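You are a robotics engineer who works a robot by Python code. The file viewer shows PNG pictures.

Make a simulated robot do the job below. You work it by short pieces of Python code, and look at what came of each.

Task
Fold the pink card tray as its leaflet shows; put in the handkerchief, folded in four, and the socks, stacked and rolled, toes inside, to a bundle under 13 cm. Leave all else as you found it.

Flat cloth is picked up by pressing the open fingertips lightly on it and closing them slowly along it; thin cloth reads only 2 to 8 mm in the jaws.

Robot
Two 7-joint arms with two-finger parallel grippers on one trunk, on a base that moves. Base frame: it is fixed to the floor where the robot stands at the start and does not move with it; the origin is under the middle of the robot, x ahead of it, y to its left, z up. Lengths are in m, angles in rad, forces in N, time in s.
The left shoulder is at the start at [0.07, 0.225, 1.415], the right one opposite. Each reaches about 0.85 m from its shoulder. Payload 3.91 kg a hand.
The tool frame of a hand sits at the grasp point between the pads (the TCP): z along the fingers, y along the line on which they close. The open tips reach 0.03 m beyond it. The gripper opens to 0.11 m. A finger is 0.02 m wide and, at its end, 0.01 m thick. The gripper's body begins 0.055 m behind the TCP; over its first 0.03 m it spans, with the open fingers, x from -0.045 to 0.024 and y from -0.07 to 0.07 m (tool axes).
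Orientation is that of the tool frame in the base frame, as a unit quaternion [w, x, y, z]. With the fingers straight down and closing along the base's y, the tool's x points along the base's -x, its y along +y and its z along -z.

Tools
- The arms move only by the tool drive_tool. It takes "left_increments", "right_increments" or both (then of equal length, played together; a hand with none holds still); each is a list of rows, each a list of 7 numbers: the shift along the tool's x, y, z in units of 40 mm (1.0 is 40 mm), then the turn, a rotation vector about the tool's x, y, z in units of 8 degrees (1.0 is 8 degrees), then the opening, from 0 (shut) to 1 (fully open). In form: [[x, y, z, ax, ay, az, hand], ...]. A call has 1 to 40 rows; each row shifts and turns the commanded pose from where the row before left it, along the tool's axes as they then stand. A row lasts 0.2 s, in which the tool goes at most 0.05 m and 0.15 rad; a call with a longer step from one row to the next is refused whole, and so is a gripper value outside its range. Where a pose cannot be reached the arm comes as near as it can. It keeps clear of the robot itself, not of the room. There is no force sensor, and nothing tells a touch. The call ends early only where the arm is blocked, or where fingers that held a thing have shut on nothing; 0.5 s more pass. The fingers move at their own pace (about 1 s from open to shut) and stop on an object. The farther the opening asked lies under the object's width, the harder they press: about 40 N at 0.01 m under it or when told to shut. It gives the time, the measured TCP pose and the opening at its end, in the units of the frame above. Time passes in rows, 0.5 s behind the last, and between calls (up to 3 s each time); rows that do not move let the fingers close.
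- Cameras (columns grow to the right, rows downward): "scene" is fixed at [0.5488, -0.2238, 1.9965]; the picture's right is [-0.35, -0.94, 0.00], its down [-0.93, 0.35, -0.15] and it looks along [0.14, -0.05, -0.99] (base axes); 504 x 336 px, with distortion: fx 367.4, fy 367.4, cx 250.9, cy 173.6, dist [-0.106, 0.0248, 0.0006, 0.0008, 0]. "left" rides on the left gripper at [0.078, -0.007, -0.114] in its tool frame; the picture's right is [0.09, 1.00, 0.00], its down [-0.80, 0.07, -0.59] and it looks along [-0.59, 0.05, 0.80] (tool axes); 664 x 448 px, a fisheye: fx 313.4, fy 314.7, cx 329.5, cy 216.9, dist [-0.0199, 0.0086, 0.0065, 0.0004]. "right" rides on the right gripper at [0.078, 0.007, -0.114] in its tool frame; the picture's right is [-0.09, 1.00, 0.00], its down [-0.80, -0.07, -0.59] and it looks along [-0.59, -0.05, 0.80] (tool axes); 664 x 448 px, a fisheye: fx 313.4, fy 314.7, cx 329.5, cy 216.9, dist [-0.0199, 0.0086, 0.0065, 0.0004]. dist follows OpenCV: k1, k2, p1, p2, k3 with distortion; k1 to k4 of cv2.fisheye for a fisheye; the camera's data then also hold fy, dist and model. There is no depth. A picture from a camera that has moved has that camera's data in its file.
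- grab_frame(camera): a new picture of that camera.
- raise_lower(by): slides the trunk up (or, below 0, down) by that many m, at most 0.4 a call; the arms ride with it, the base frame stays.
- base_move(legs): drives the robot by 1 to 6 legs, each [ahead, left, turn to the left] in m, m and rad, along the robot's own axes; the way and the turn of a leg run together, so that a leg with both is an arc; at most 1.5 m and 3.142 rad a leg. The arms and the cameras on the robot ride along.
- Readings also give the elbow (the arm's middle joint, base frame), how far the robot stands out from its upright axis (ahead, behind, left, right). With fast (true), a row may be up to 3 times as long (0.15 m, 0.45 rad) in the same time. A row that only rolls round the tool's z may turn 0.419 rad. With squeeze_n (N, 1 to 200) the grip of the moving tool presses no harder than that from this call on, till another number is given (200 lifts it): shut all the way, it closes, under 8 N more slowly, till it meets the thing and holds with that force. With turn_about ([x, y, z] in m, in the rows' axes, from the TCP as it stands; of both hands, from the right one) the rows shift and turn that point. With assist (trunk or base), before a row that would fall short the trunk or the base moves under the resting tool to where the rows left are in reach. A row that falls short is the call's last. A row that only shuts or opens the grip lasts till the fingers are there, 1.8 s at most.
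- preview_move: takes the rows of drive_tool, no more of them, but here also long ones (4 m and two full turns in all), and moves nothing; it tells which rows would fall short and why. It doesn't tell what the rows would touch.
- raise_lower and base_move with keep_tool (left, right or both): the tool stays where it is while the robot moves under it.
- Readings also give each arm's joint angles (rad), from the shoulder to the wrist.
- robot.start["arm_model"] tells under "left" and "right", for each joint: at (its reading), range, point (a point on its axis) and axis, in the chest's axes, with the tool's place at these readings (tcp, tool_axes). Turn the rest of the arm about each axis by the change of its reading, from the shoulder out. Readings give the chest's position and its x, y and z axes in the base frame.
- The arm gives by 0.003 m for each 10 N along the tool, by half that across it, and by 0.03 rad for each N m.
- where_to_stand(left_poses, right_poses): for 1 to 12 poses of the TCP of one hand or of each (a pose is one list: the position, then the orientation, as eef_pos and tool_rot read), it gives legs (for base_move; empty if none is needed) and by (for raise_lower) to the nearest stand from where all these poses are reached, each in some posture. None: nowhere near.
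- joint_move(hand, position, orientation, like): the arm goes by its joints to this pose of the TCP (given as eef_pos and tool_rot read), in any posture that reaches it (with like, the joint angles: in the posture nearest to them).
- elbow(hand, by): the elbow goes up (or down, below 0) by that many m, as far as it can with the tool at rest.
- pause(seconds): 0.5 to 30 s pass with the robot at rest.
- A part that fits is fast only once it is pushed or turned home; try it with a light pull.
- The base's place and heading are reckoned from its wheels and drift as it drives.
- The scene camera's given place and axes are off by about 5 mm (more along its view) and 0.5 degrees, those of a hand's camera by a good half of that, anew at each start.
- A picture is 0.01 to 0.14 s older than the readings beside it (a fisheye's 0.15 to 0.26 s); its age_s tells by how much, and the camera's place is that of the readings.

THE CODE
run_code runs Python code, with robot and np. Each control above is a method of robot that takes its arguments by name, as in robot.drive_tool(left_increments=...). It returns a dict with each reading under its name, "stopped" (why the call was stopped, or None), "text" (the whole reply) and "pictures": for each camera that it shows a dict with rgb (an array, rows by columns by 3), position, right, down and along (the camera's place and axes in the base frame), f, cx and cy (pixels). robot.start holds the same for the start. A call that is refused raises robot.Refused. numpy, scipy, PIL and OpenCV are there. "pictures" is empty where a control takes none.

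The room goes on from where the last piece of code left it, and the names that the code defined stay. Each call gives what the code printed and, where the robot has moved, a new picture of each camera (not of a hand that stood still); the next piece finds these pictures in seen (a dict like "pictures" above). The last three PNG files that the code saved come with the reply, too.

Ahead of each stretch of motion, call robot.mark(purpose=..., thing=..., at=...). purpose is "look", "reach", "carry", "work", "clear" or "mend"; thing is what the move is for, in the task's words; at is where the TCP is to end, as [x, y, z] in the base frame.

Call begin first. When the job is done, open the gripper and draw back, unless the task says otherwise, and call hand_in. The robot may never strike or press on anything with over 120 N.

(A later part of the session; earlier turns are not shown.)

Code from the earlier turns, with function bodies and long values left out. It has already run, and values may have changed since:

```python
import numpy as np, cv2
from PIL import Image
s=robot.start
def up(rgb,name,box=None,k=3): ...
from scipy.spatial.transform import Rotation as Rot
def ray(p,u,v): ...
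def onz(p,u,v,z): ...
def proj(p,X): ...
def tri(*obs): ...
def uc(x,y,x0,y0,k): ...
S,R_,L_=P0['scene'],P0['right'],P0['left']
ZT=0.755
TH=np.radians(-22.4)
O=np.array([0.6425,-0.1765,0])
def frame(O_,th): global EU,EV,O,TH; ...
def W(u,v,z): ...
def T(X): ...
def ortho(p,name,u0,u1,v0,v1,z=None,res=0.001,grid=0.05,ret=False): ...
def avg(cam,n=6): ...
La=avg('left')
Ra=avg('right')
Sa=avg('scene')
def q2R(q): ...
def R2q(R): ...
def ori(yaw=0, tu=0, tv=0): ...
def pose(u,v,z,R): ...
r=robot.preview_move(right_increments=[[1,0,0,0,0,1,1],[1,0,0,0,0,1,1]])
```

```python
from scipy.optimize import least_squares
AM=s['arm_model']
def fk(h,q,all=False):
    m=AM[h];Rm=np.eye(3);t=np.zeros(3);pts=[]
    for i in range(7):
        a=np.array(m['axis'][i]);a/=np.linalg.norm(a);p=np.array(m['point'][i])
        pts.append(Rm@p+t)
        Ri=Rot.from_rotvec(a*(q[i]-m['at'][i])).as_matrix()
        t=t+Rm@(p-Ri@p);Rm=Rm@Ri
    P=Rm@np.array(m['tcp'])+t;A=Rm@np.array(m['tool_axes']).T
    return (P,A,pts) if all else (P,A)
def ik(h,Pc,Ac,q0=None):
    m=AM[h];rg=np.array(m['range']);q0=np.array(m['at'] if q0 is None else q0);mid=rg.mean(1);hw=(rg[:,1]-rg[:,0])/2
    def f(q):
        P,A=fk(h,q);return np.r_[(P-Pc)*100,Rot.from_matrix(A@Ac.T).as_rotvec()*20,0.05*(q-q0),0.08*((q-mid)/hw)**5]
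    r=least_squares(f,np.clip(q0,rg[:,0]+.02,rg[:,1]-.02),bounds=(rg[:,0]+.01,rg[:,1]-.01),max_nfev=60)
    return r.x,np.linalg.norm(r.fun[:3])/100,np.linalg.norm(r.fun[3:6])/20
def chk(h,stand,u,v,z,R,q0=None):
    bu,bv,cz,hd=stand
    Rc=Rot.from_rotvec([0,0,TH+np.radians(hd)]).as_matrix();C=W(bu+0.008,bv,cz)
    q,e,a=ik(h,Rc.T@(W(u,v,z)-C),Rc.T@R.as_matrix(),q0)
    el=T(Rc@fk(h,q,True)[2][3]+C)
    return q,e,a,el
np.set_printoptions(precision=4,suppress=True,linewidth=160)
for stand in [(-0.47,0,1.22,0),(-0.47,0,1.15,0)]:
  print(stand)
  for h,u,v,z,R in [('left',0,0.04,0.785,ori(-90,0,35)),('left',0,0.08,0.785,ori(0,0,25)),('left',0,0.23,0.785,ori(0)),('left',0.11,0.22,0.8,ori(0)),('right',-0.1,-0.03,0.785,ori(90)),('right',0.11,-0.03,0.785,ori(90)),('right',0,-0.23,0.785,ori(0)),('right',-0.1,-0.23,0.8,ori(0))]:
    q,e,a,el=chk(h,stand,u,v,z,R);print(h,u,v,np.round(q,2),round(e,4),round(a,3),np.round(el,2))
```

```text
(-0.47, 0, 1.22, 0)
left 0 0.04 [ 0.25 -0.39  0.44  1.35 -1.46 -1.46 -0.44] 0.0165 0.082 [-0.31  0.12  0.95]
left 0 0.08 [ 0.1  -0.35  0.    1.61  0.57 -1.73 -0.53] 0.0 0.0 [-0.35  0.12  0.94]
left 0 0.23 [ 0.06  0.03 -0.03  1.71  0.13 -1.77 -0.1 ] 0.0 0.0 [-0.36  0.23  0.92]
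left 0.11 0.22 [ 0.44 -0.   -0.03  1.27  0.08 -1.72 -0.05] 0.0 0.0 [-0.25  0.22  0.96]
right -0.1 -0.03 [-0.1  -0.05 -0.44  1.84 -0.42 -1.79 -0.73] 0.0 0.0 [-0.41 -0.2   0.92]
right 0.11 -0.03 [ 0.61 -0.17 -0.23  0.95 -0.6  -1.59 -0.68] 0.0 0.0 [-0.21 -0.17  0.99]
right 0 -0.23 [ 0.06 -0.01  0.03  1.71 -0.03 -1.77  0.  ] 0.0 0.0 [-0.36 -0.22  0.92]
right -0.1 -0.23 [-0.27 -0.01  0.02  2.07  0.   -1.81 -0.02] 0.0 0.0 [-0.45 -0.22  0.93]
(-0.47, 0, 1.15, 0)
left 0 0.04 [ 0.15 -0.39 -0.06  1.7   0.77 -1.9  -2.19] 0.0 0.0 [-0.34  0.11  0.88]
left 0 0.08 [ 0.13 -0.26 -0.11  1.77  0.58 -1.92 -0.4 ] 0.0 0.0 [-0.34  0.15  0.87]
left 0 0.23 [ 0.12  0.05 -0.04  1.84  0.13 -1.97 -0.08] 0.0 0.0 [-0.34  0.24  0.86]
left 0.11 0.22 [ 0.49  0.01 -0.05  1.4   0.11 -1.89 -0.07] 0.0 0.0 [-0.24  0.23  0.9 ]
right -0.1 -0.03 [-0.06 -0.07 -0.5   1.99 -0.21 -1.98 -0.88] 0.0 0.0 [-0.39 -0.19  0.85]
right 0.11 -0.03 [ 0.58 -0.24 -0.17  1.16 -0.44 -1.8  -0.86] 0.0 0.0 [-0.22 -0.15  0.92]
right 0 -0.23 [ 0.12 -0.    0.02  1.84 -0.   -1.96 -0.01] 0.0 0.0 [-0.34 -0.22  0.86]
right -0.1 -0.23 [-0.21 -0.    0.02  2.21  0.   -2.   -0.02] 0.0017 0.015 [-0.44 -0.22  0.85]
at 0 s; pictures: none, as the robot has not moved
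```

```python
LAST=dict(s)
CMD={}
def sync(r,hands=('left','right')):
    for h in hands: CMD[h]=[np.array(r[h+'_eef_pos'],float),q2R(r[h+'_tool_rot']),min(1,r[h+'_opening']/0.11)]
def show(r):
    global LAST
    LAST=r
    print('t',r.get('t'),'stopped',r['stopped'],'chest z',r['chest position'][2],'base',r['robot x, y, heading'])
    for h in('left','right'):
        p=np.array(r[h+'_eef_pos']);Rm=q2R(r[h+'_tool_rot'])
        e=T(p)-T(CMD[h][0]) if h in CMD else 0
        a=np.degrees((Rm*CMD[h][1].inv()).as_rotvec()) if h in CMD else np.zeros(3)
        print(' ',h,'uvz',T(p),'err mm',np.round(np.array(e)*1000,1),'rot err',np.round([a@EU,a@EV,a[2]],2),'open',r[h+'_opening'],'q',np.round(r[h+'_joint angles'],2))
def leg_to(u,v,hd=0):
    x,y,th=LAST['robot x, y, heading'];d=(W(u,v,0)-[x,y,0])[:2]
    c,s_=np.cos(th),np.sin(th);d=np.array([c*d[0]+s_*d[1],-s_*d[0]+c*d[1]]);t=TH+np.radians(hd)-th
    if abs(t)>1e-4:
        V=np.array([[np.sin(t),-(1-np.cos(t))],[1-np.cos(t),np.sin(t)]])/t;d=np.linalg.solve(V,d)
    return [float(d[0]),float(d[1]),float(t)]
sync(s)
leg=leg_to(-0.475,0.0);print(leg)
robot.mark(purpose='reach',thing='pink card tray',at=[float(x) for x in W(-0.04,0.095,0.93)])
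r=robot.base_move(legs=[leg]);sync(r);show(r)
print(T([*r['robot x, y, heading'][:2],0]))
```

```text
[0.20381130926625873, 0.0438596509863468, -0.3889537524467298]
t 2.5 stopped None chest z 1.4153 base [0.2107, 0.0078, -0.379]
  left uvz [-0.0394  0.1022  0.9303] err mm [0. 0. 0.] rot err [0. 0. 0.] open 0.11 q [ 0.01  0.01 -0.39  1.64  0.19 -1.64  0.21]
  right uvz [ 0.0008 -0.3354  0.9242] err mm [0. 0. 0.] rot err [0. 0. 0.] open 0.11 q [ 0.1   0.03  0.32  1.51 -0.16 -1.62 -0.17]
[-0.4695  0.0058  0.    ]
at 2 s; pictures: scene, right, left
```

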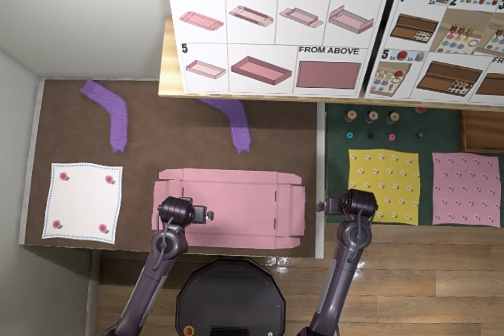

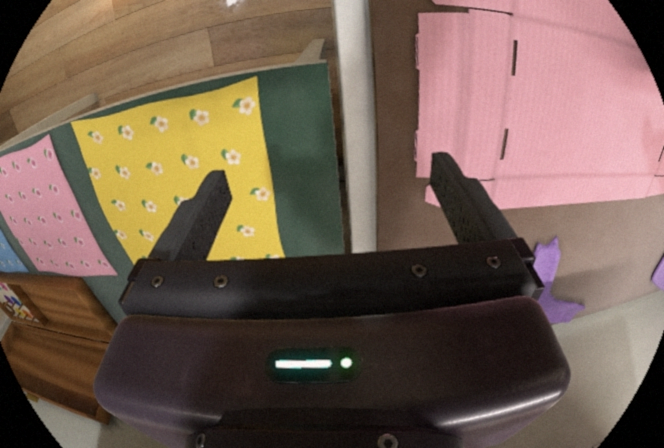

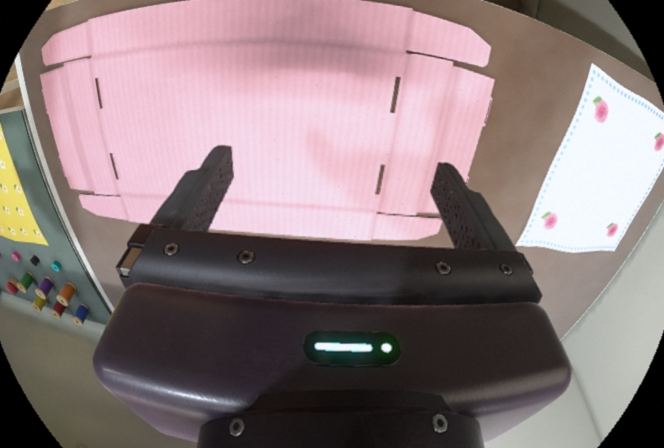

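```python
L1=avg('left');R1=avg('right');S1=avg('scene')
ortho(L1,'a.png',-0.2,0.2,-0.35,0.35,res=0.0005)
ortho(R1,'b.png',-0.2,0.5,-0.35,0.35,res=0.0006)
up(L1['rgb'],'c.png',(120,120,540,270),3)
```

```text
at 2 s; pictures: a.png, b.png, c.png
```

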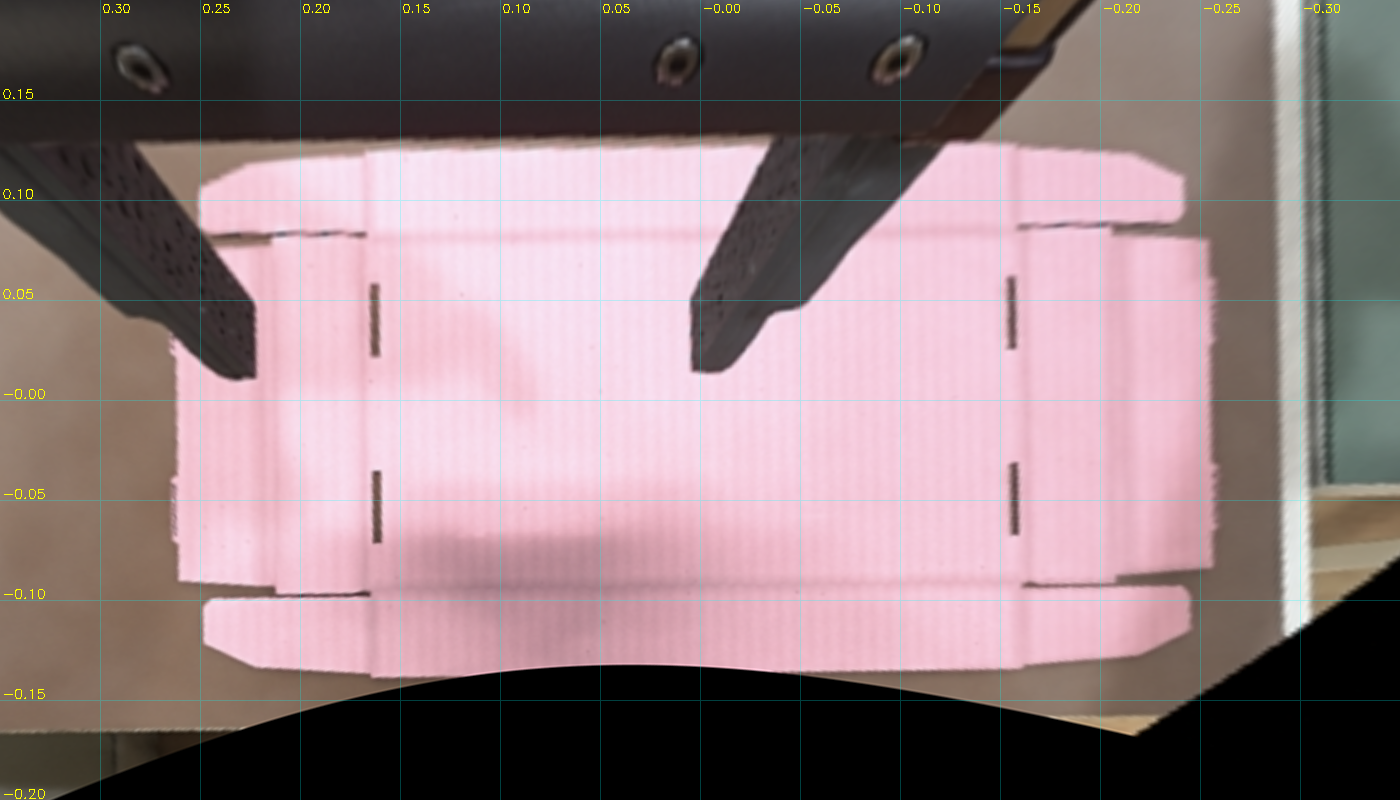

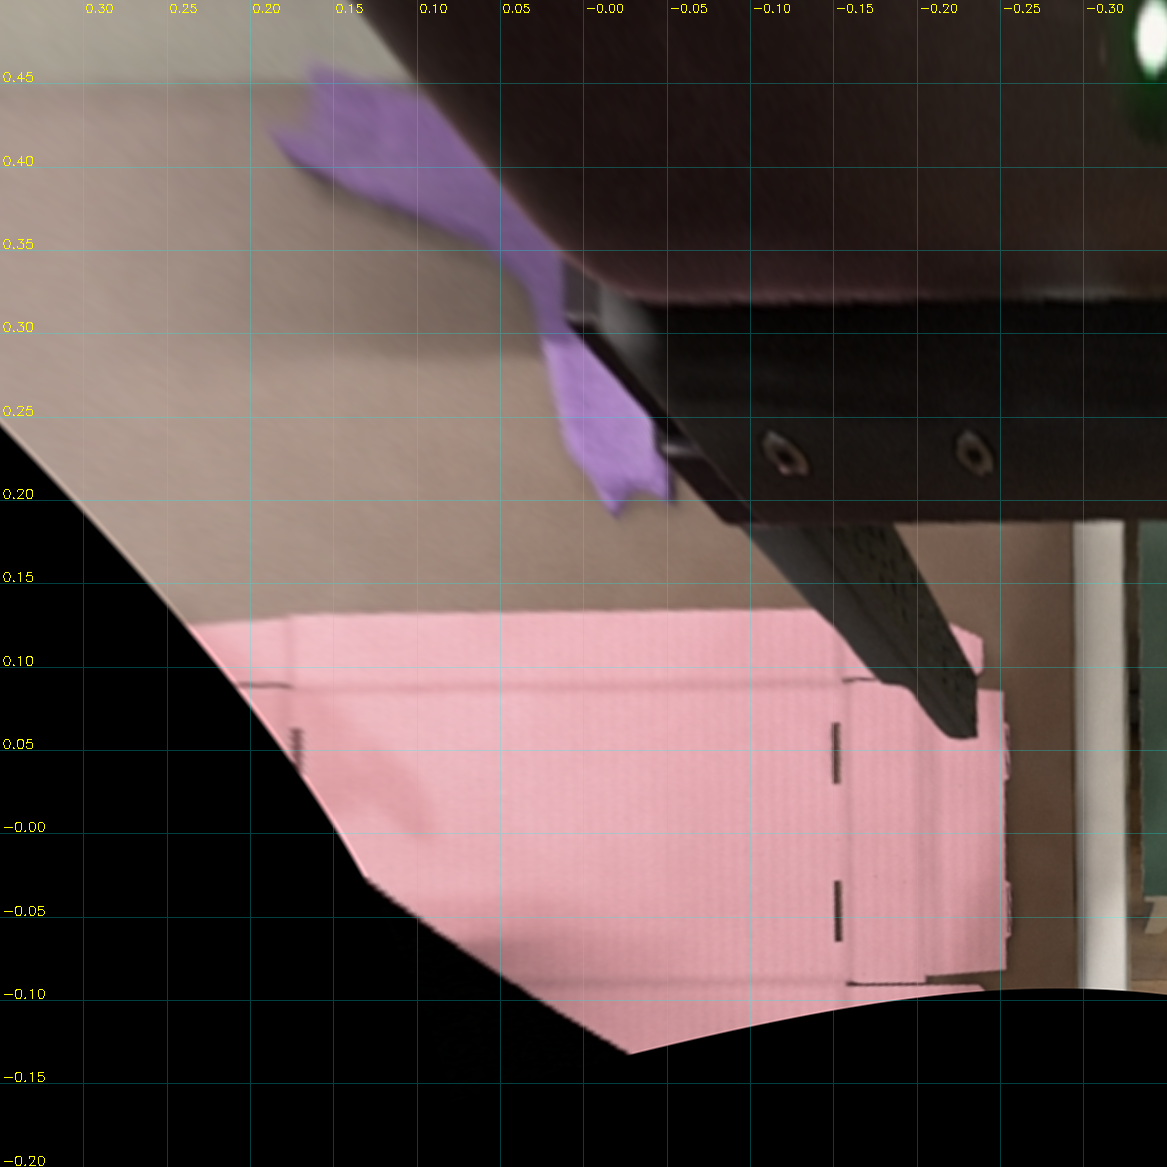

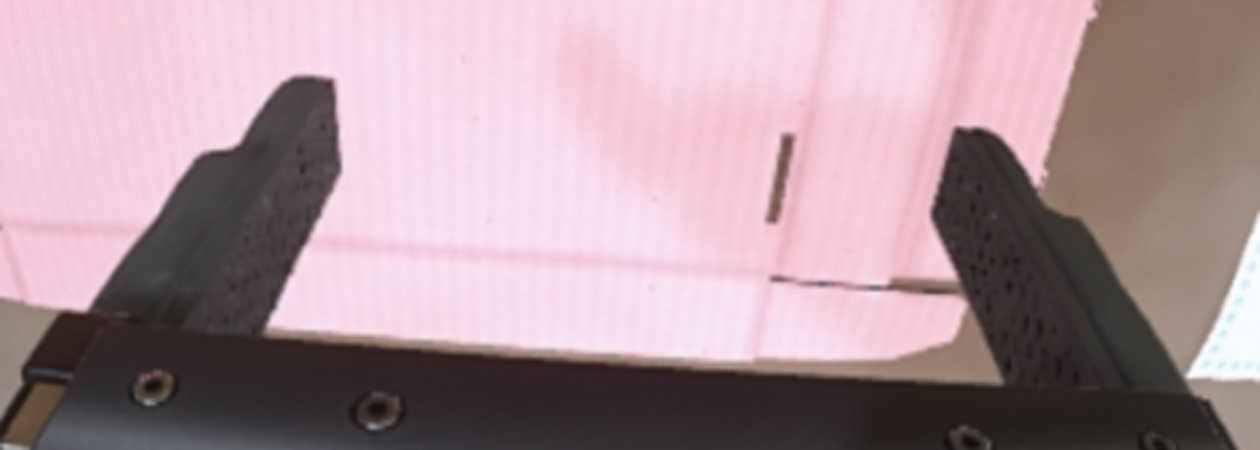

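```python
from scipy import ndimage as ndi
def samp(p,X):
    q=proj(p,X);g=p['rgb'].astype(float)
    v=np.stack([ndi.map_coordinates(g[...,c],[q[:,1],q[:,0]],order=1,cval=np.nan) for c in range(3)],1);return v,q
def feats(p,z=0.755):
    out=[]
    # slots
    for su in(-1,1):
      for sv in(-1,1):
        im,us,vs=ortho(p,None,su*0.046-0.034,su*0.046+0.034,sv*0.159-0.019,sv*0.159+0.019,z=z,res=0.00025,ret=True)
        g=im[...,0].astype(float);bg=np.median(g)
        if bg<140 or (g<bg*0.55).mean()>0.14: continue
        m=g<(bg+g.min())/2;lab,n=ndi.label(m)
        if n==0: continue
        k=np.argmax(ndi.sum(m,lab,range(1,n+1)))+1;m=lab==k;ys,xs=np.nonzero(m)
        if not 0.028<(ys.max()-ys.min())*0.00025<0.042 or (xs.max()-xs.min())*0.00025>0.011: continue
        m=ndi.binary_dilation(m,iterations=4);w=np.clip(bg*0.93-g,0,None)*m
        u=(w.sum(1)*us).sum()/w.sum();v=(w.sum(0)*vs).sum()/w.sum()
        out.append(('slot',su,sv,proj(p,W(u,v,z))[0]))
    d=np.arange(-0.014,0.018,0.00025)
    def edge(c,n,tag,sg):
        X=np.array([W(c[0]+n[0]*t,c[1]+n[1]*t,z) for t in d]);v,q=samp(p,X)
        if np.isnan(v).any(): return
        r=v[:,0]+v[:,2]
        if v[:8,0].mean()<150 or v[:8,0].mean()-v[:8,1].mean()<12 or v[-6:,0].mean()<75 or r[:8].mean()-r[-6:].mean()<60: return
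        g=-ndi.gaussian_filter1d(r,3,order=1);i=np.argmax(g)
        if 8<i<len(d)-8: out.append((tag,sg,0,q[i]))
    for sg in(-1,1):
        for v in np.linspace(-0.14,0.14,8): edge((sg*0.131,v),(sg,0),'long',sg)
        for u in (-0.074,-0.012,0,0.012,0.074): edge((u,sg*0.257),(0,sg),'end',sg)
    return out
def toolpose(r,h): return np.array(r[h+'_eef_pos']),q2R(r[h+'_tool_rot']).as_matrix()
views=[('scene',Sa,0,None),('scene',S1,0,None),('left',La,0,toolpose(s,'left')),('right',Ra,0,toolpose(s,'right')),('left',L1,1,toolpose(LAST,'left')),('right',R1,1,toolpose(LAST,'right'))]
FE=[feats(v[1]) for v in views]
ims=[]
for v,f in zip(views,FE):
    print(v[0],[(a[0],a[1],a[2]) for a in f if a[0]=='slot'],len(f))
    im=cv2.resize(v[1]['rgb'],(664,448));k=664/v[1]['rgb'].shape[1];ky=448/v[1]['rgb'].shape[0]
    for a in f: cv2.circle(im,(int(a[3][0]*k+.5),int(a[3][1]*ky+.5)),2,(0,255,0),-1)
    ims.append(im)
Image.fromarray(np.vstack([np.hstack(ims[i:i+2]) for i in(0,2,4)])).save('a.png')
def tipcrop(p,x,y): return cv2.resize(p['rgb'][y:y+50,x:x+50],None,fx=12,fy=12,interpolation=cv2.INTER_CUBIC)
Image.fromarray(np.vstack([np.hstack([tipcrop(L1,200,135),tipcrop(L1,420,153)]),np.hstack([tipcrop(R1,195,160),tipcrop(R1,420,142)])])).save('b.png')
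for h,p in(('left',L1),('right',R1)):
    P,A=toolpose(LAST,h)
    print(h,proj(p,[P+A@np.array([x,y,0.03]) for y in(-0.055,0.055) for x in(0.01,-0.01)]))
```

```text
scene [('slot', -1, -1), ('slot', -1, 1), ('slot', 1, -1), ('slot', 1, 1)] 29
scene [('slot', -1, -1), ('slot', 1, -1)] 21
left [('slot', -1, -1), ('slot', 1, -1)] 17
right [('slot', -1, -1), ('slot', -1, 1), ('slot', 1, -1)] 21
left [('slot', -1, -1), ('slot', -1, 1), ('slot', 1, -1), ('slot', 1, 1)] 14
right [('slot', -1, -1), ('slot', 1, -1)] 14
left [[227.3015 150.5978]
 [230.0515 183.6856]
 [435.45   167.3338]
 [426.52   198.5163]]
right [[226.8907 166.7828]
 [235.7064 197.9919]
 [434.8079 150.2424]
 [431.964  183.2562]]
at 2 s; pictures: a.png, b.png
```

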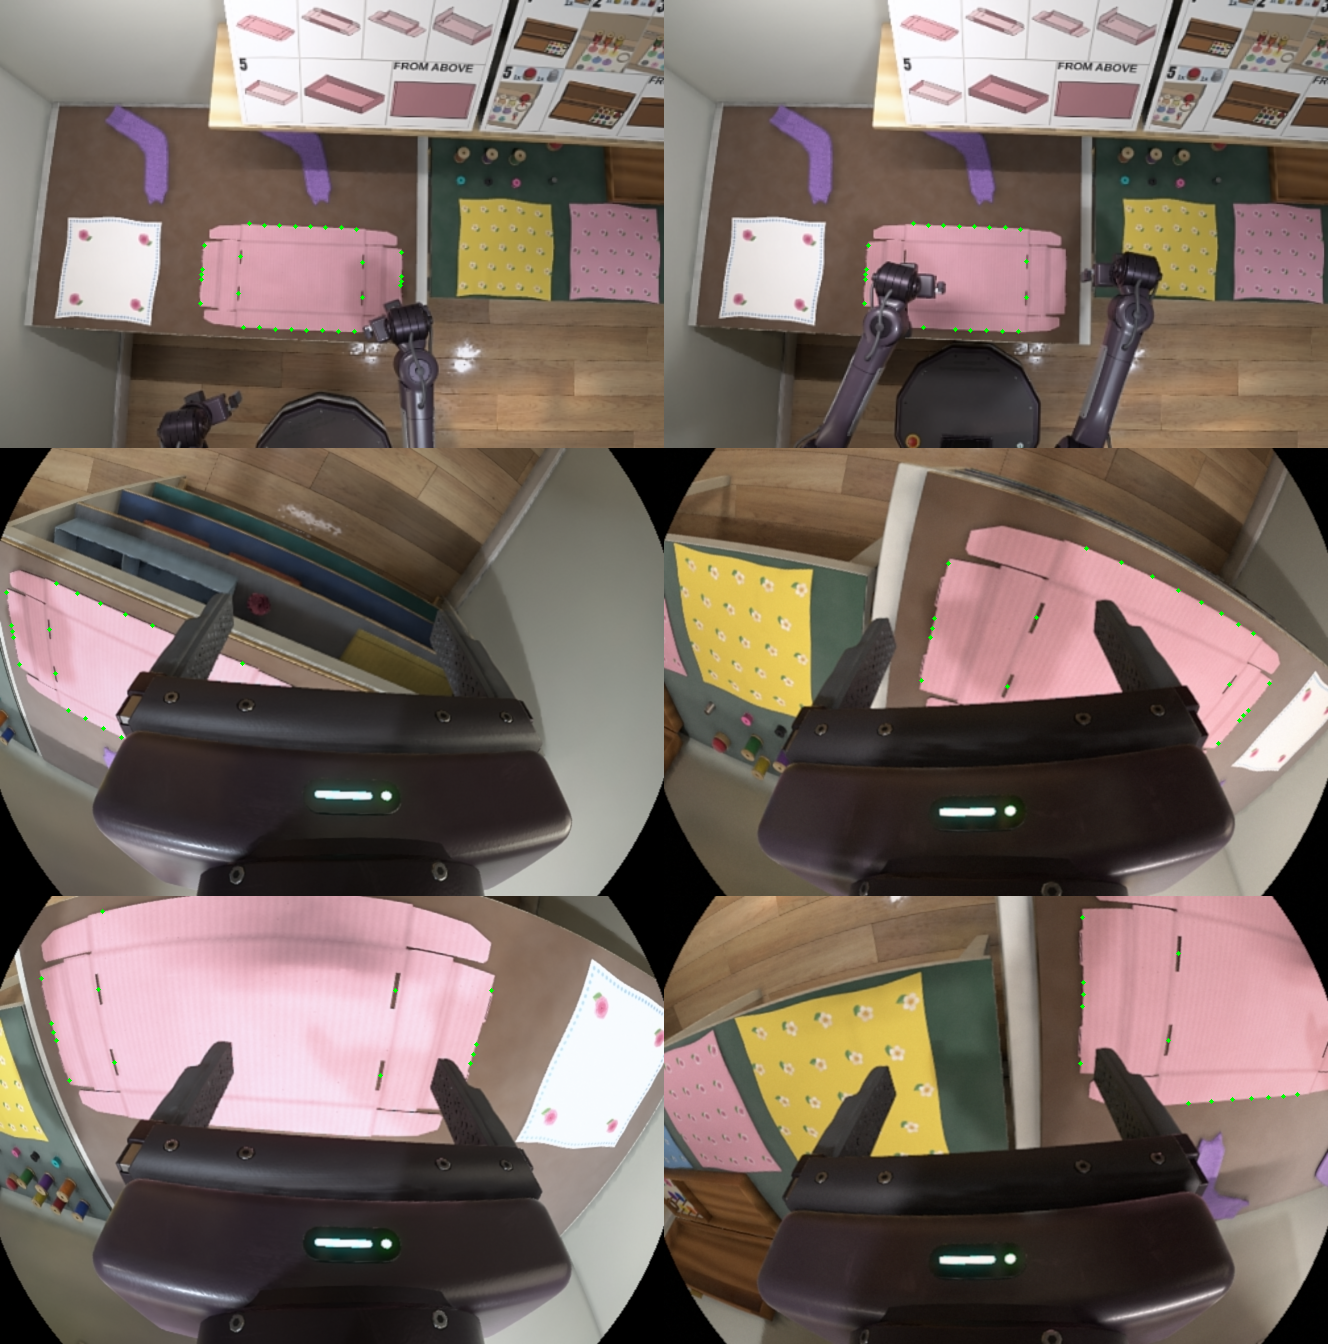

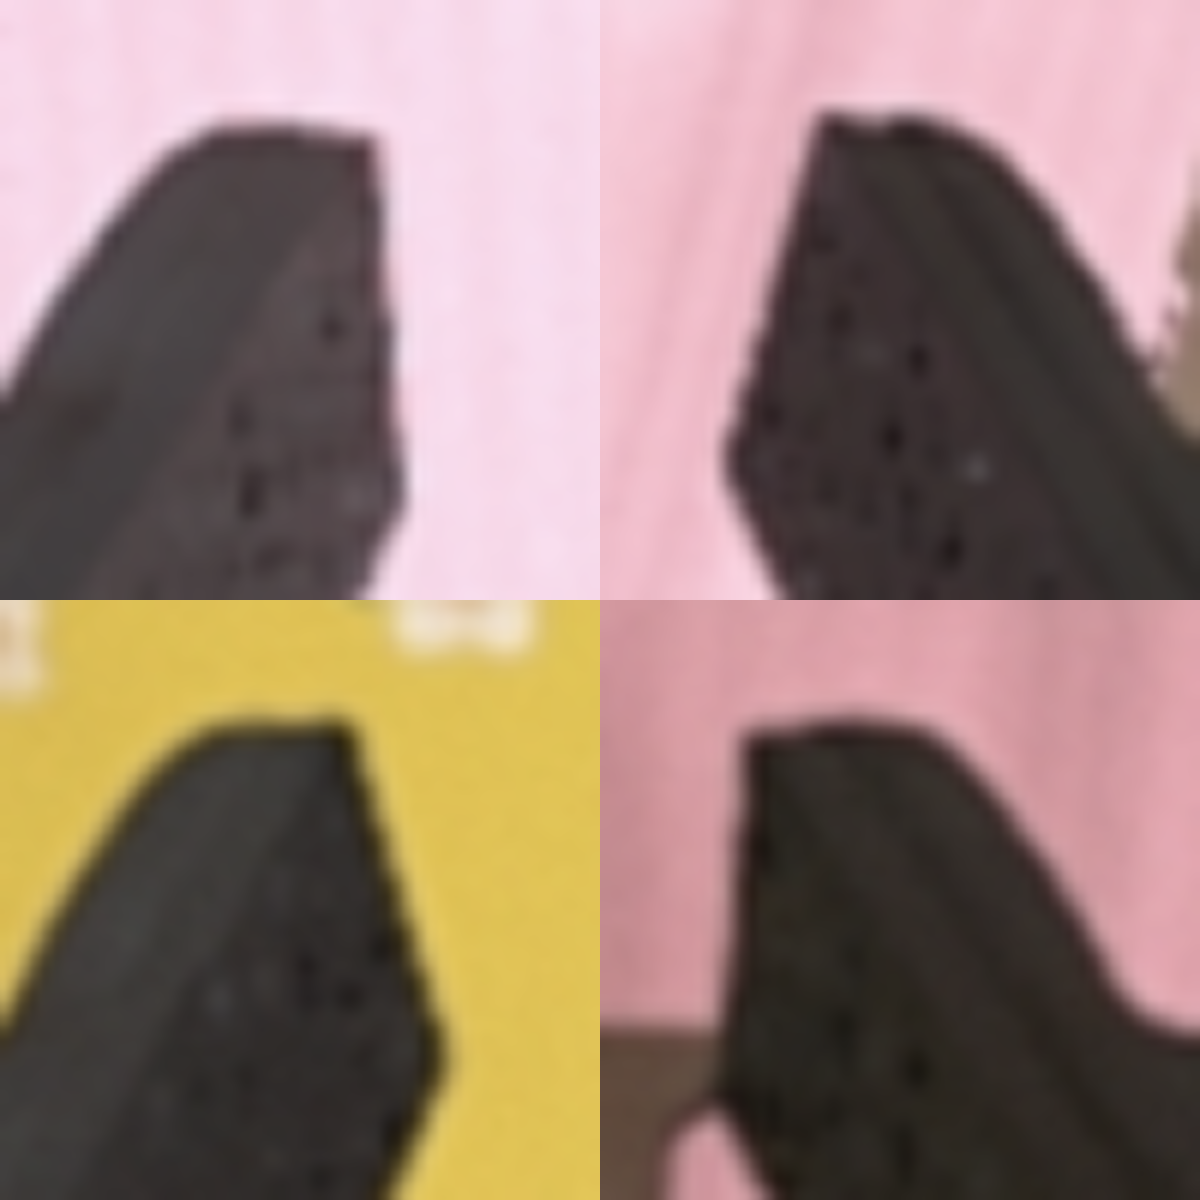

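```python
TIPS={'left':[(231.0,145.7),(233.4,176.6),(437.6,162.0),(429.8,191.0)],'right':[(223.9,169.3),(231.8,198.3),(431.5,152.8),(429.4,183.2)]}
def corr(p,c):
    q=dict(p);B=np.stack([p['right'],p['down'],p['along']],1);U_,_,Vt=np.linalg.svd(B);B=U_@Vt
    q['position']=np.array(p['position'])+B@c[:3];B=B@Rot.from_rotvec(c[3:6]).as_matrix()
    q['right'],q['down'],q['along']=B.T;return q
def drift(p,d,c=(0.21,0.008)):
    q=dict(p);Rz=Rot.from_rotvec([0,0,d[2]]).as_matrix();c=np.array([*c,0])
    q['position']=Rz@(p['position']-c)+c+[d[0],d[1],0]
    for k in('right','down','along'): q[k]=Rz@p[k]
    return q
# world = present odometry frame; start views get the drift
def res(x,vb=False):
    C={'left':x[0:6],'right':x[6:12],'scene':x[12:18]};d=x[18:21];tu,tv,ta,z=x[21:25];su,sv,hl,he,hw=x[25:30];out=[]
    for v,f in zip(views,FE):
        p=corr(v[1],C[v[0]])
        if v[2]==0: p=drift(p,d)
        rr=[]
        for a in f:
            X=onz(p,*a[3],z);t=T(X)[:2]-[tu,tv];t=np.array([np.cos(ta)*t[0]+np.sin(ta)*t[1],-np.sin(ta)*t[0]+np.cos(ta)*t[1]])
            D=np.linalg.norm(X-p['position']);sg=D/p['f']*(D/(p['position'][2]-z))*0.4
            if a[0]=='slot': rr+=[(t[0]-a[1]*su)/sg,(t[1]-a[2]*sv)/sg]
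            elif a[0]=='long': rr.append((t[0]-a[1]*hl)/sg/1.5)
            else: rr.append((t[1]-a[1]*he)/sg/1.5)
        if vb: print(v[0],np.round(np.std(rr),2))
        out+=rr
    for h,v in(('left',views[4]),('right',views[5])):
        P,A=v[3];q=proj(corr(v[1],C[h]),[P+A@np.array([xx,y,0.03]) for y in(-0.055,0.055) for xx in(hw,-hw)])
        out+=list(((q-TIPS[h])/0.7).ravel())
        if vb: print((q-TIPS[h]).ravel())
    out+=list(x[0:3]/.003)+list(x[3:6]/.005)+list(x[6:9]/.003)+list(x[9:12]/.005)+list(x[12:15]/.006)+list(x[15:18]/.009)+list(d/[.005,.005,.01])
    return np.array(out)
x0=np.r_[np.zeros(21),0,0,0,0.755,0.046,0.159,0.131,0.257,0.0095]
sol=least_squares(res,x0,loss='soft_l1',x_scale=0.001);x=sol.x;res(x,True)
sd=np.sqrt(np.diag(np.linalg.inv(sol.jac.T@sol.jac)))
for n,a,b in(('L',0,6),('R',6,12),('S',12,18),('drift',18,21),('tray',21,25),('dims',25,30)): print(n,x[a:b],sd[a:b])
```

```text
scene 0.48
scene 0.44
left 0.32
right 0.22
left 0.22
right 0.22
[-0.0574 -0.0399 -0.0676 -0.2258  0.1974  0.1445 -0.1299  0.0828]
[-0.1226 -0.0072  0.2733 -0.2229  0.1812  0.0275 -0.2563  0.2484]
L [-0.001   0.0029 -0.0003 -0.0035 -0.0047  0.0016] [0.0004 0.0005 0.0006 0.0028 0.0018 0.0017]
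R [ 0.002  -0.0007  0.0003  0.0005 -0.0004 -0.0015] [0.0005 0.0006 0.0006 0.0031 0.0024 0.0017]
S [ 0.0002  0.0008  0.0007 -0.0017 -0.0006 -0.0107] [0.0052 0.0053 0.0027 0.0043 0.0041 0.004 ]
drift [-0.0009  0.0007  0.0069] [0.0009 0.0012 0.0028]
tray [-0.0036  0.0021  0.0105  0.7617] [0.0006 0.0004 0.0021 0.0009]
dims [0.0461 0.1572 0.1298 0.255  0.0092] [0.0002 0.0003 0.0004 0.0004 0.0002]
at 2 s; pictures: none, as the robot has not moved
```

```python
CAL={'left':x[0:6].copy(),'right':x[6:12].copy(),'scene':x[12:18].copy()};DR=x[18:21].copy()
frame(W(x[21],x[22],0),TH+x[23]);ZT=0.7617
print(O,np.degrees(TH))
def fix(p,cam):
    p=corr(p,CAL[cam])
    return drift(p,DR) if cam=='scene' else p
def cam(c,n=4): return fix(avg(c,n),c)
Lc=fix(L1,'left');Rc=fix(R1,'right')
ortho(Lc,'a.png',-0.14,0.14,0.12,0.28,res=0.0002,grid=0.01)
ortho(Rc,'b.png',-0.14,0.14,-0.34,-0.12,res=0.0002,grid=0.01)
v,_=samp(Lc,[W(u,-0.08,ZT) for u in np.arange(-0.1,0.1,0.0005)]);g=ndi.gaussian_filter1d(v[:,1],2);us=np.arange(-0.1,0.1,0.0005)
print(us[np.argmin(g[:60])],us[340+np.argmin(g[340:])])
```

```text
[ 0.64   -0.1732  0.    ] -21.7963551677235
-0.087 0.09950000000000017
at 2 s; pictures: a.png, b.png
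```

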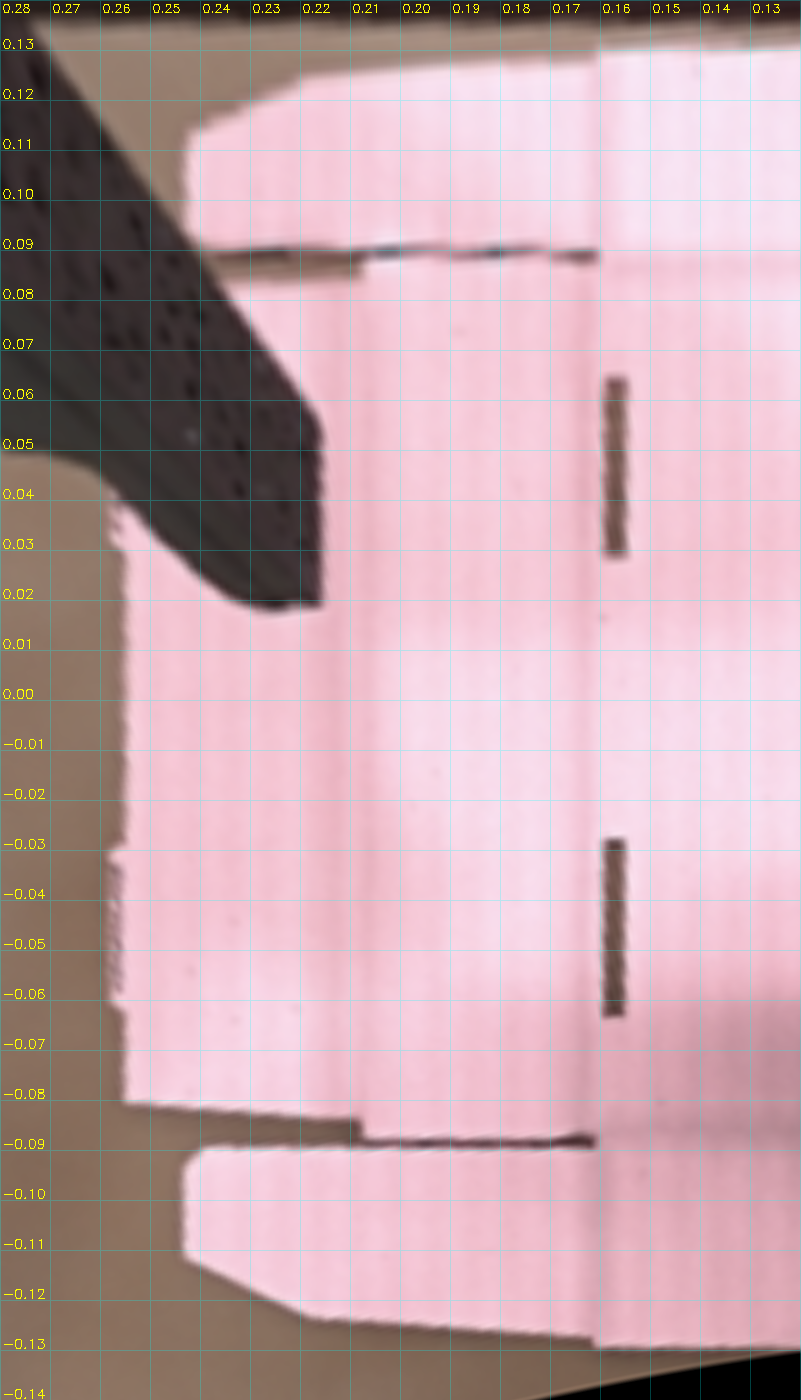

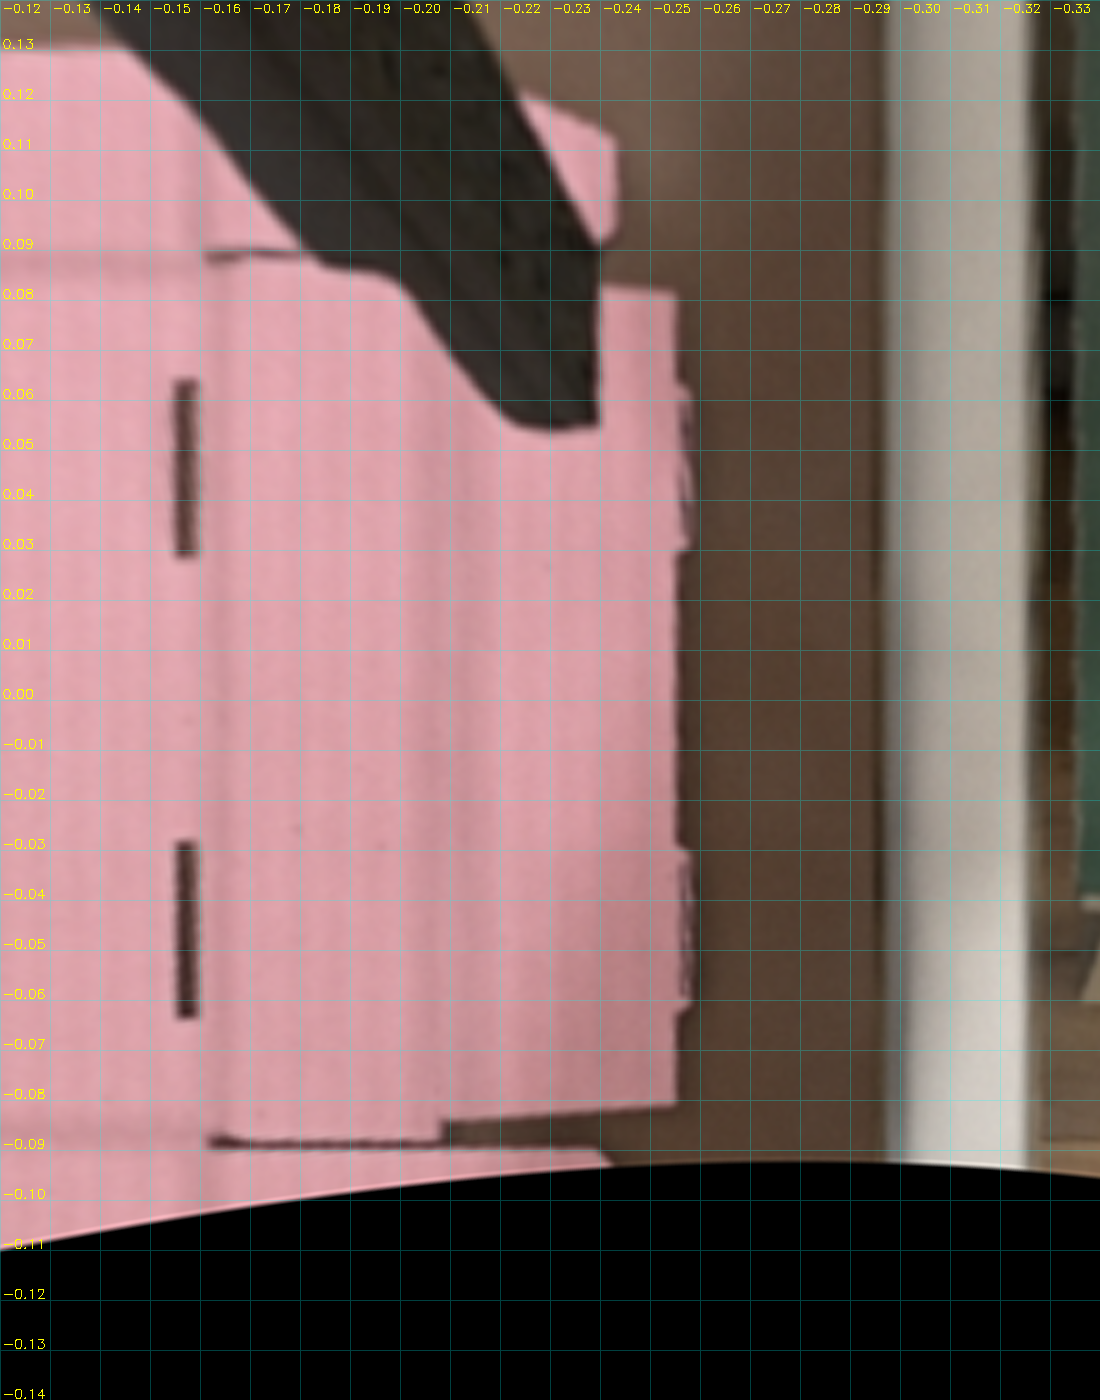

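```python
def wp(u,v,z,R,op,ref=None,n=None):
    # ref: point in tool frame that is to stand at (u,v,z); op in m
    p=W(u,v,z)
    if ref is not None: p=p-R.apply(ref)
    return dict(p=p,R=R,g=float(np.clip(op/0.11,0,1)),n=n)
def dense(h,wps,step=0.035,rstep=0.14):
    p0,R0,g0=CMD[h];out=[]
    for w in wps:
        d=np.linalg.norm(w['p']-p0);rv=(R0.inv()*w['R']).as_rotvec();a=np.linalg.norm(rv)
        roll=a>1e-6 and np.hypot(rv[0],rv[1])<1e-5
        n=max(w['n'] or 1,int(np.ceil(d/(0.048 if w['n'] else step)-1e-6)),int(np.ceil(a/rstep-1e-6)))
        for i in range(1,n+1):
            t=i/n;out.append((p0+(w['p']-p0)*t,R0*Rot.from_rotvec(rv*t),g0+(w['g']-g0)*t))
        p0,R0,g0=w['p'],w['R'],w['g']
    return out
def torows(h,ps):
    p0,R0,_=CMD[h];rows=[]
    for p,Rm,g in ps:
        rows.append([float(a) for a in np.r_[R0.inv().apply(p-p0)/0.04,np.degrees((R0.inv()*Rm).as_rotvec())/8,np.clip(g,0,1)]]);p0,R0=p,Rm
    return rows
def go(left=None,right=None,preview=False,step=0.035,rstep=0.14,quiet=False,**kw):
    D={h:dense(h,w,step,rstep) for h,w in(('left',left),('right',right)) if w}
    n=max(len(d) for d in D.values())
    for h in D: D[h]+=[D[h][-1]]*(n-len(D[h]))
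    if preview:
        print(n,'rows:',robot.preview_move(**{h+'_increments':torows(h,D[h][:40]) for h in D})['text']);return
    for i in range(0,n,40):
        r=robot.drive_tool(**{h+'_increments':torows(h,D[h][i:i+40]) for h in D},**kw)
        for h in D: CMD[h]=list(D[h][min(i+39,n-1)])
        if r['stopped']:
            print('STOPPED',r['text']);show(r);sync(r,tuple(D));return r
    if not quiet: show(r)
    else: globals()['LAST']=r
    return r
def mark(purpose,thing,w): robot.mark(purpose=purpose,thing=thing,at=[float(a) for a in (w['p'] if isinstance(w,dict) else w)])
def trunk(by,**kw):
    r=robot.raise_lower(by=by,**kw);g={h:CMD[h][2] for h in CMD};sync(r)
    for h in g: CMD[h][2]=g[h]
    show(r);return r
TRAY='pink card tray'
RN=ori(90,-2.5,0)
l=[wp(0.0,0.10,0.945,ori(0),0.08,n=12)];rr=[wp(-0.084,-0.065,0.945,RN,0.11,n=12)]
go(l,rr,preview=True)
mark('reach',TRAY,wp(-0.084,-0.065,0.81,RN,0.11))
r=go(l,rr)
```

```text
12 rows: every row is in reach
t 6.1 stopped None chest z 1.4153 base [0.2107, 0.0078, -0.379]
  left uvz [-0.0013  0.1012  0.9451] err mm [-1.3  1.2  0.1] rot err [-0.25  0.07  0.12] open 0.0798 q [ 0.11 -0.03 -0.36  1.56  0.17 -1.67  0.19]
  right uvz [-0.0848 -0.0638  0.946 ] err mm [-0.8  1.2  1. ] rot err [ 0.05  0.12 -0.06] open 0.11 q [-0.11 -0.01 -0.31  1.78 -0.66 -1.66 -0.61]
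at 6 s; pictures: scene, right, left
```

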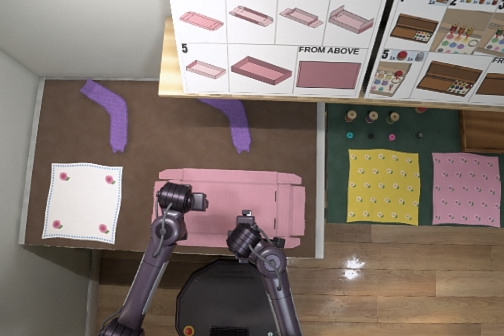

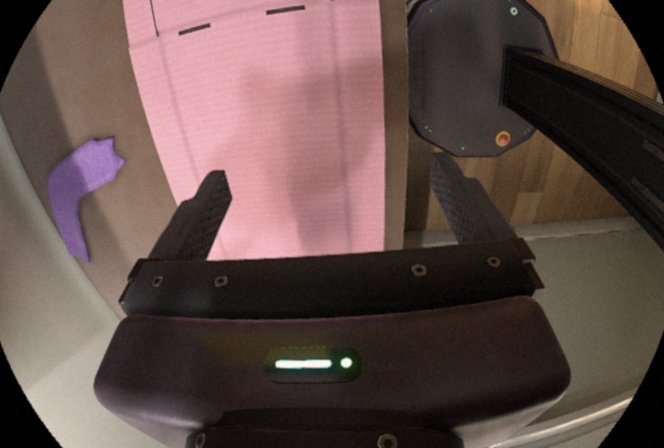

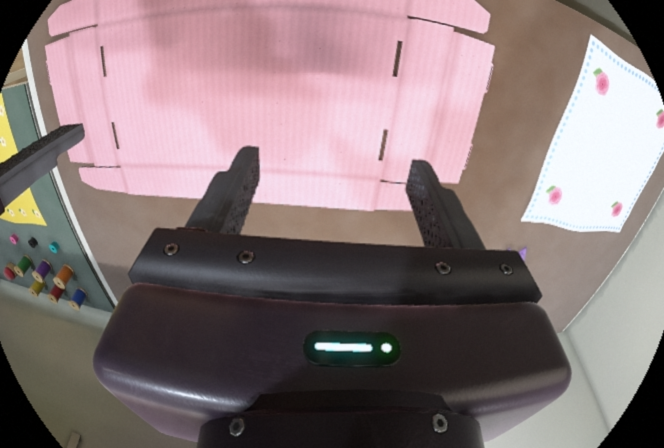

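```python
C0={h:[CMD[h][0].copy(),CMD[h][1],CMD[h][2]] for h in CMD}
r=trunk(-0.135)
Lp=cam('left');Rp=cam('right')
for p in(Lp,Rp):
    print([(a[0],a[1],a[2],T(onz(p,*a[3],ZT))[:2].round(4).tolist()) for a in feats(p,ZT)])
l=[wp(0,0.10,ZT+0.03+0.004,ori(0),0.08,n=2),wp(0,0.10,ZT+0.03-0.005,ori(0),0.08,n=2)]
rr=[wp(-0.139,-0.065,ZT+0.004,RN,0.11,ref=[0,0.055,0.03],n=2),wp(-0.139,-0.065,ZT-0.003,RN,0.11,ref=[0,0.055,0.03],n=2)]
mark('reach',TRAY,rr[-1])
r=go(l,rr)
def tip(h,y,r=None,x=0):
    r=r or LAST;P,A=toolpose(r,h);return T(P+A@np.array([x,y*r[h+'_opening']/2,0.03]))
print(tip('left',1),tip('left',-1),tip('right',1),tip('right',-1))
```

```text
t 8.3 stopped None chest z 1.28 base [0.2107, 0.0078, -0.379]
  left uvz [-0.0015  0.102   0.8107] err mm [0. 0. 0.] rot err [0. 0. 0.] open 0.0798 q [ 0.12 -0.02 -0.36  1.56  0.18 -1.67  0.18]
  right uvz [-0.0851 -0.0636  0.8116] err mm [0. 0. 0.] rot err [0. 0. 0.] open 0.11 q [-0.11 -0.01 -0.31  1.79 -0.65 -1.66 -0.62]
[('slot', -1, 1, [-0.0444, 0.1576]), ('long', 1, 0, [0.13, -0.14]), ('long', 1, 0, [0.1297, -0.1]), ('end', 1, 0, [-0.074, 0.255]), ('end', 1, 0, [-0.012, 0.255]), ('end', 1, 0, [0.0, 0.255]), ('end', 1, 0, [0.012, 0.255])]
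[('slot', 1, -1, [0.0444, -0.1563]), ('long', -1, 0, [-0.1312, -0.02]), ('long', 1, 0, [0.128, -0.14]), ('long', 1, 0, [0.1277, -0.1]), ('long', 1, 0, [0.128, -0.06]), ('long', 1, 0, [0.1277, -0.02]), ('long', 1, 0, [0.1277, 0.02])]
t 9.4 stopped None chest z 1.2806 base [0.2107, 0.0078, -0.379]
  left uvz [0.0005 0.0995 0.7948] err mm [ 0.5 -0.5  8.1] rot err [ 0.04 -0.23  0.12] open 0.0801 q [ 0.13 -0.04 -0.36  1.49  0.18 -1.62  0.18]
  right uvz [-0.0855 -0.0647  0.7942] err mm [-0.1  0.3  3.1] rot err [ 0.05  0.53 -0.06] open 0.11 q [-0.09  0.01 -0.32  1.73 -0.64 -1.61 -0.6 ]
[0.0005 0.1395 0.7648] [0.0007 0.0594 0.7648] [-0.1394 -0.0646  0.7623] [-0.0295 -0.0647  0.7661]
at 9 s; pictures: scene, right, left
```

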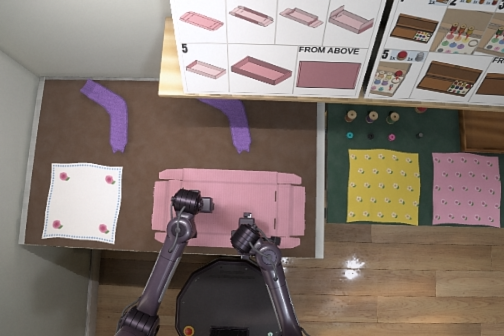

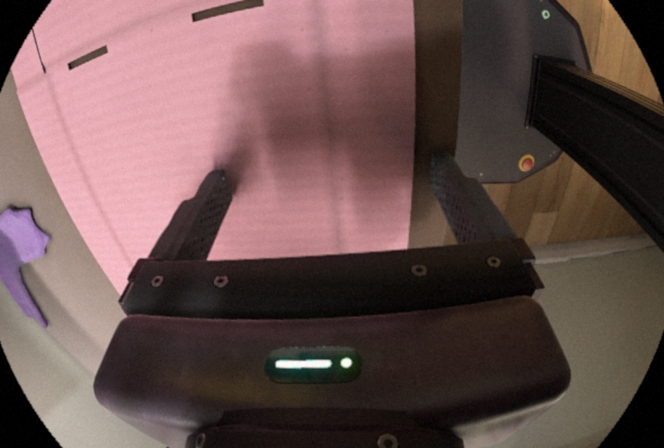

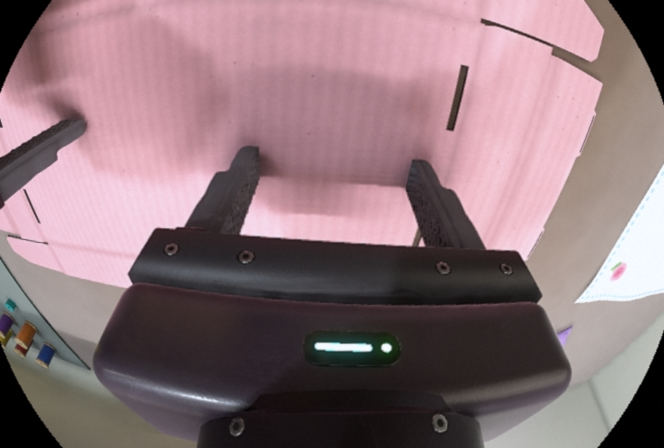

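```python
p,Rm,g=CMD['right']
rr=[dict(p=p+[0,0,0.002],R=Rm,g=1.0,n=1),dict(p=p+[0,0,0.002],R=Rm,g=0.076/0.11,n=1),dict(p=p+[0,0,0.002],R=Rm,g=0.076/0.11,n=2)]
mark('work',TRAY,rr[-1])
r=go(None,rr,squeeze_n=6)
print(tip('right',1),tip('right',-1))
up(cam('right')['rgb'],'a.png',(330,100,530,260),5)
```

```text
t 15.1 stopped None chest z 1.2801 base [0.2107, 0.0078, -0.379]
  left uvz [0.0014 0.0992 0.7948] err mm [ 1.4 -0.8  8.1] rot err [ 0.04 -0.23  0.23] open 0.0798 q [ 0.13 -0.04 -0.36  1.49  0.18 -1.62  0.18]
  right uvz [-0.0883 -0.065   0.7936] err mm [-2.9  0.   0.5] rot err [0.11 0.62 0.2 ] open 0.0811 q [-0.09  0.01 -0.32  1.73 -0.65 -1.62 -0.61]
[-0.1279 -0.065   0.7623] [-0.0468 -0.0648  0.7649]
at 15 s; pictures: scene, right, a.png
```

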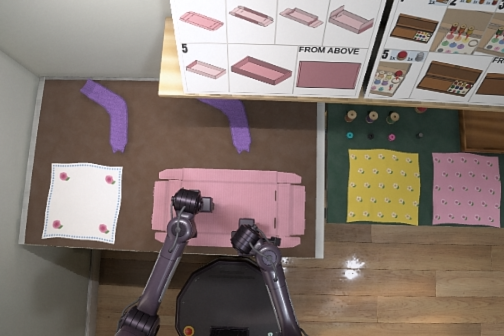

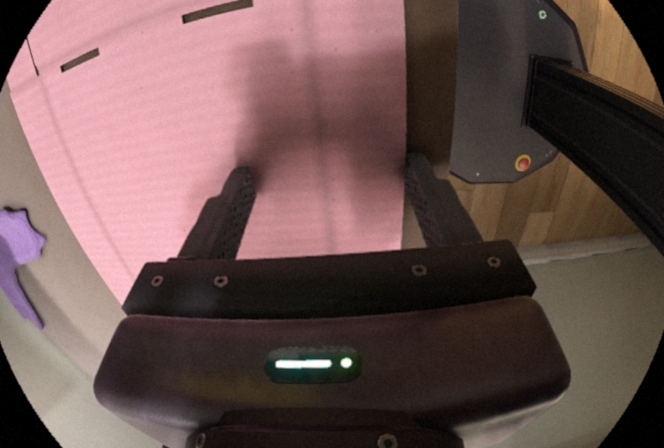

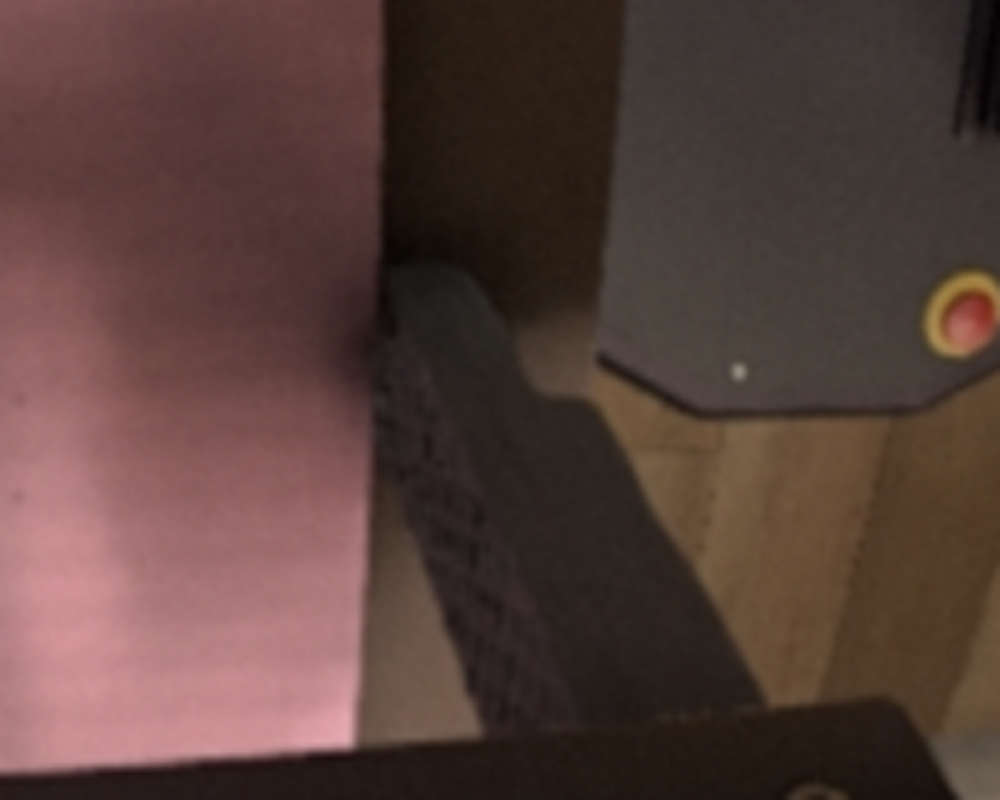

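```python
p0,Rm,g=CMD['right']
rr=[dict(p=p0+[0,0,0.0435*np.sin(np.radians(a))],R=Rm,g=(0.074-0.087*(1-np.cos(np.radians(a))))/0.11,n=1) for a in(3,7,13,20,27,34)]
mark('work',TRAY,rr[-1])
r=go(None,rr)
print(tip('right',1),tip('right',-1))
up(cam('left')['rgb'],'a.png',(0,0,400,300),3)
```

```text
t 16.8 stopped None chest z 1.28 base [0.2108, 0.0078, -0.379]
  left uvz [0.0027 0.0986 0.7948] err mm [ 2.7 -1.4  8.1] rot err [-0.05 -0.36  0.23] open 0.0798 q [ 0.13 -0.04 -0.36  1.49  0.18 -1.62  0.18]
  right uvz [-0.0859 -0.0658  0.8173] err mm [-0.6 -0.8 -0.1] rot err [ 0.04 -0.3   0.35] open 0.0611 q [-0.11 -0.02 -0.3   1.81 -0.66 -1.67 -0.63]
[-0.115  -0.066   0.7858] [-0.0539 -0.0656  0.7888]
at 17 s; pictures: scene, right, a.png
```

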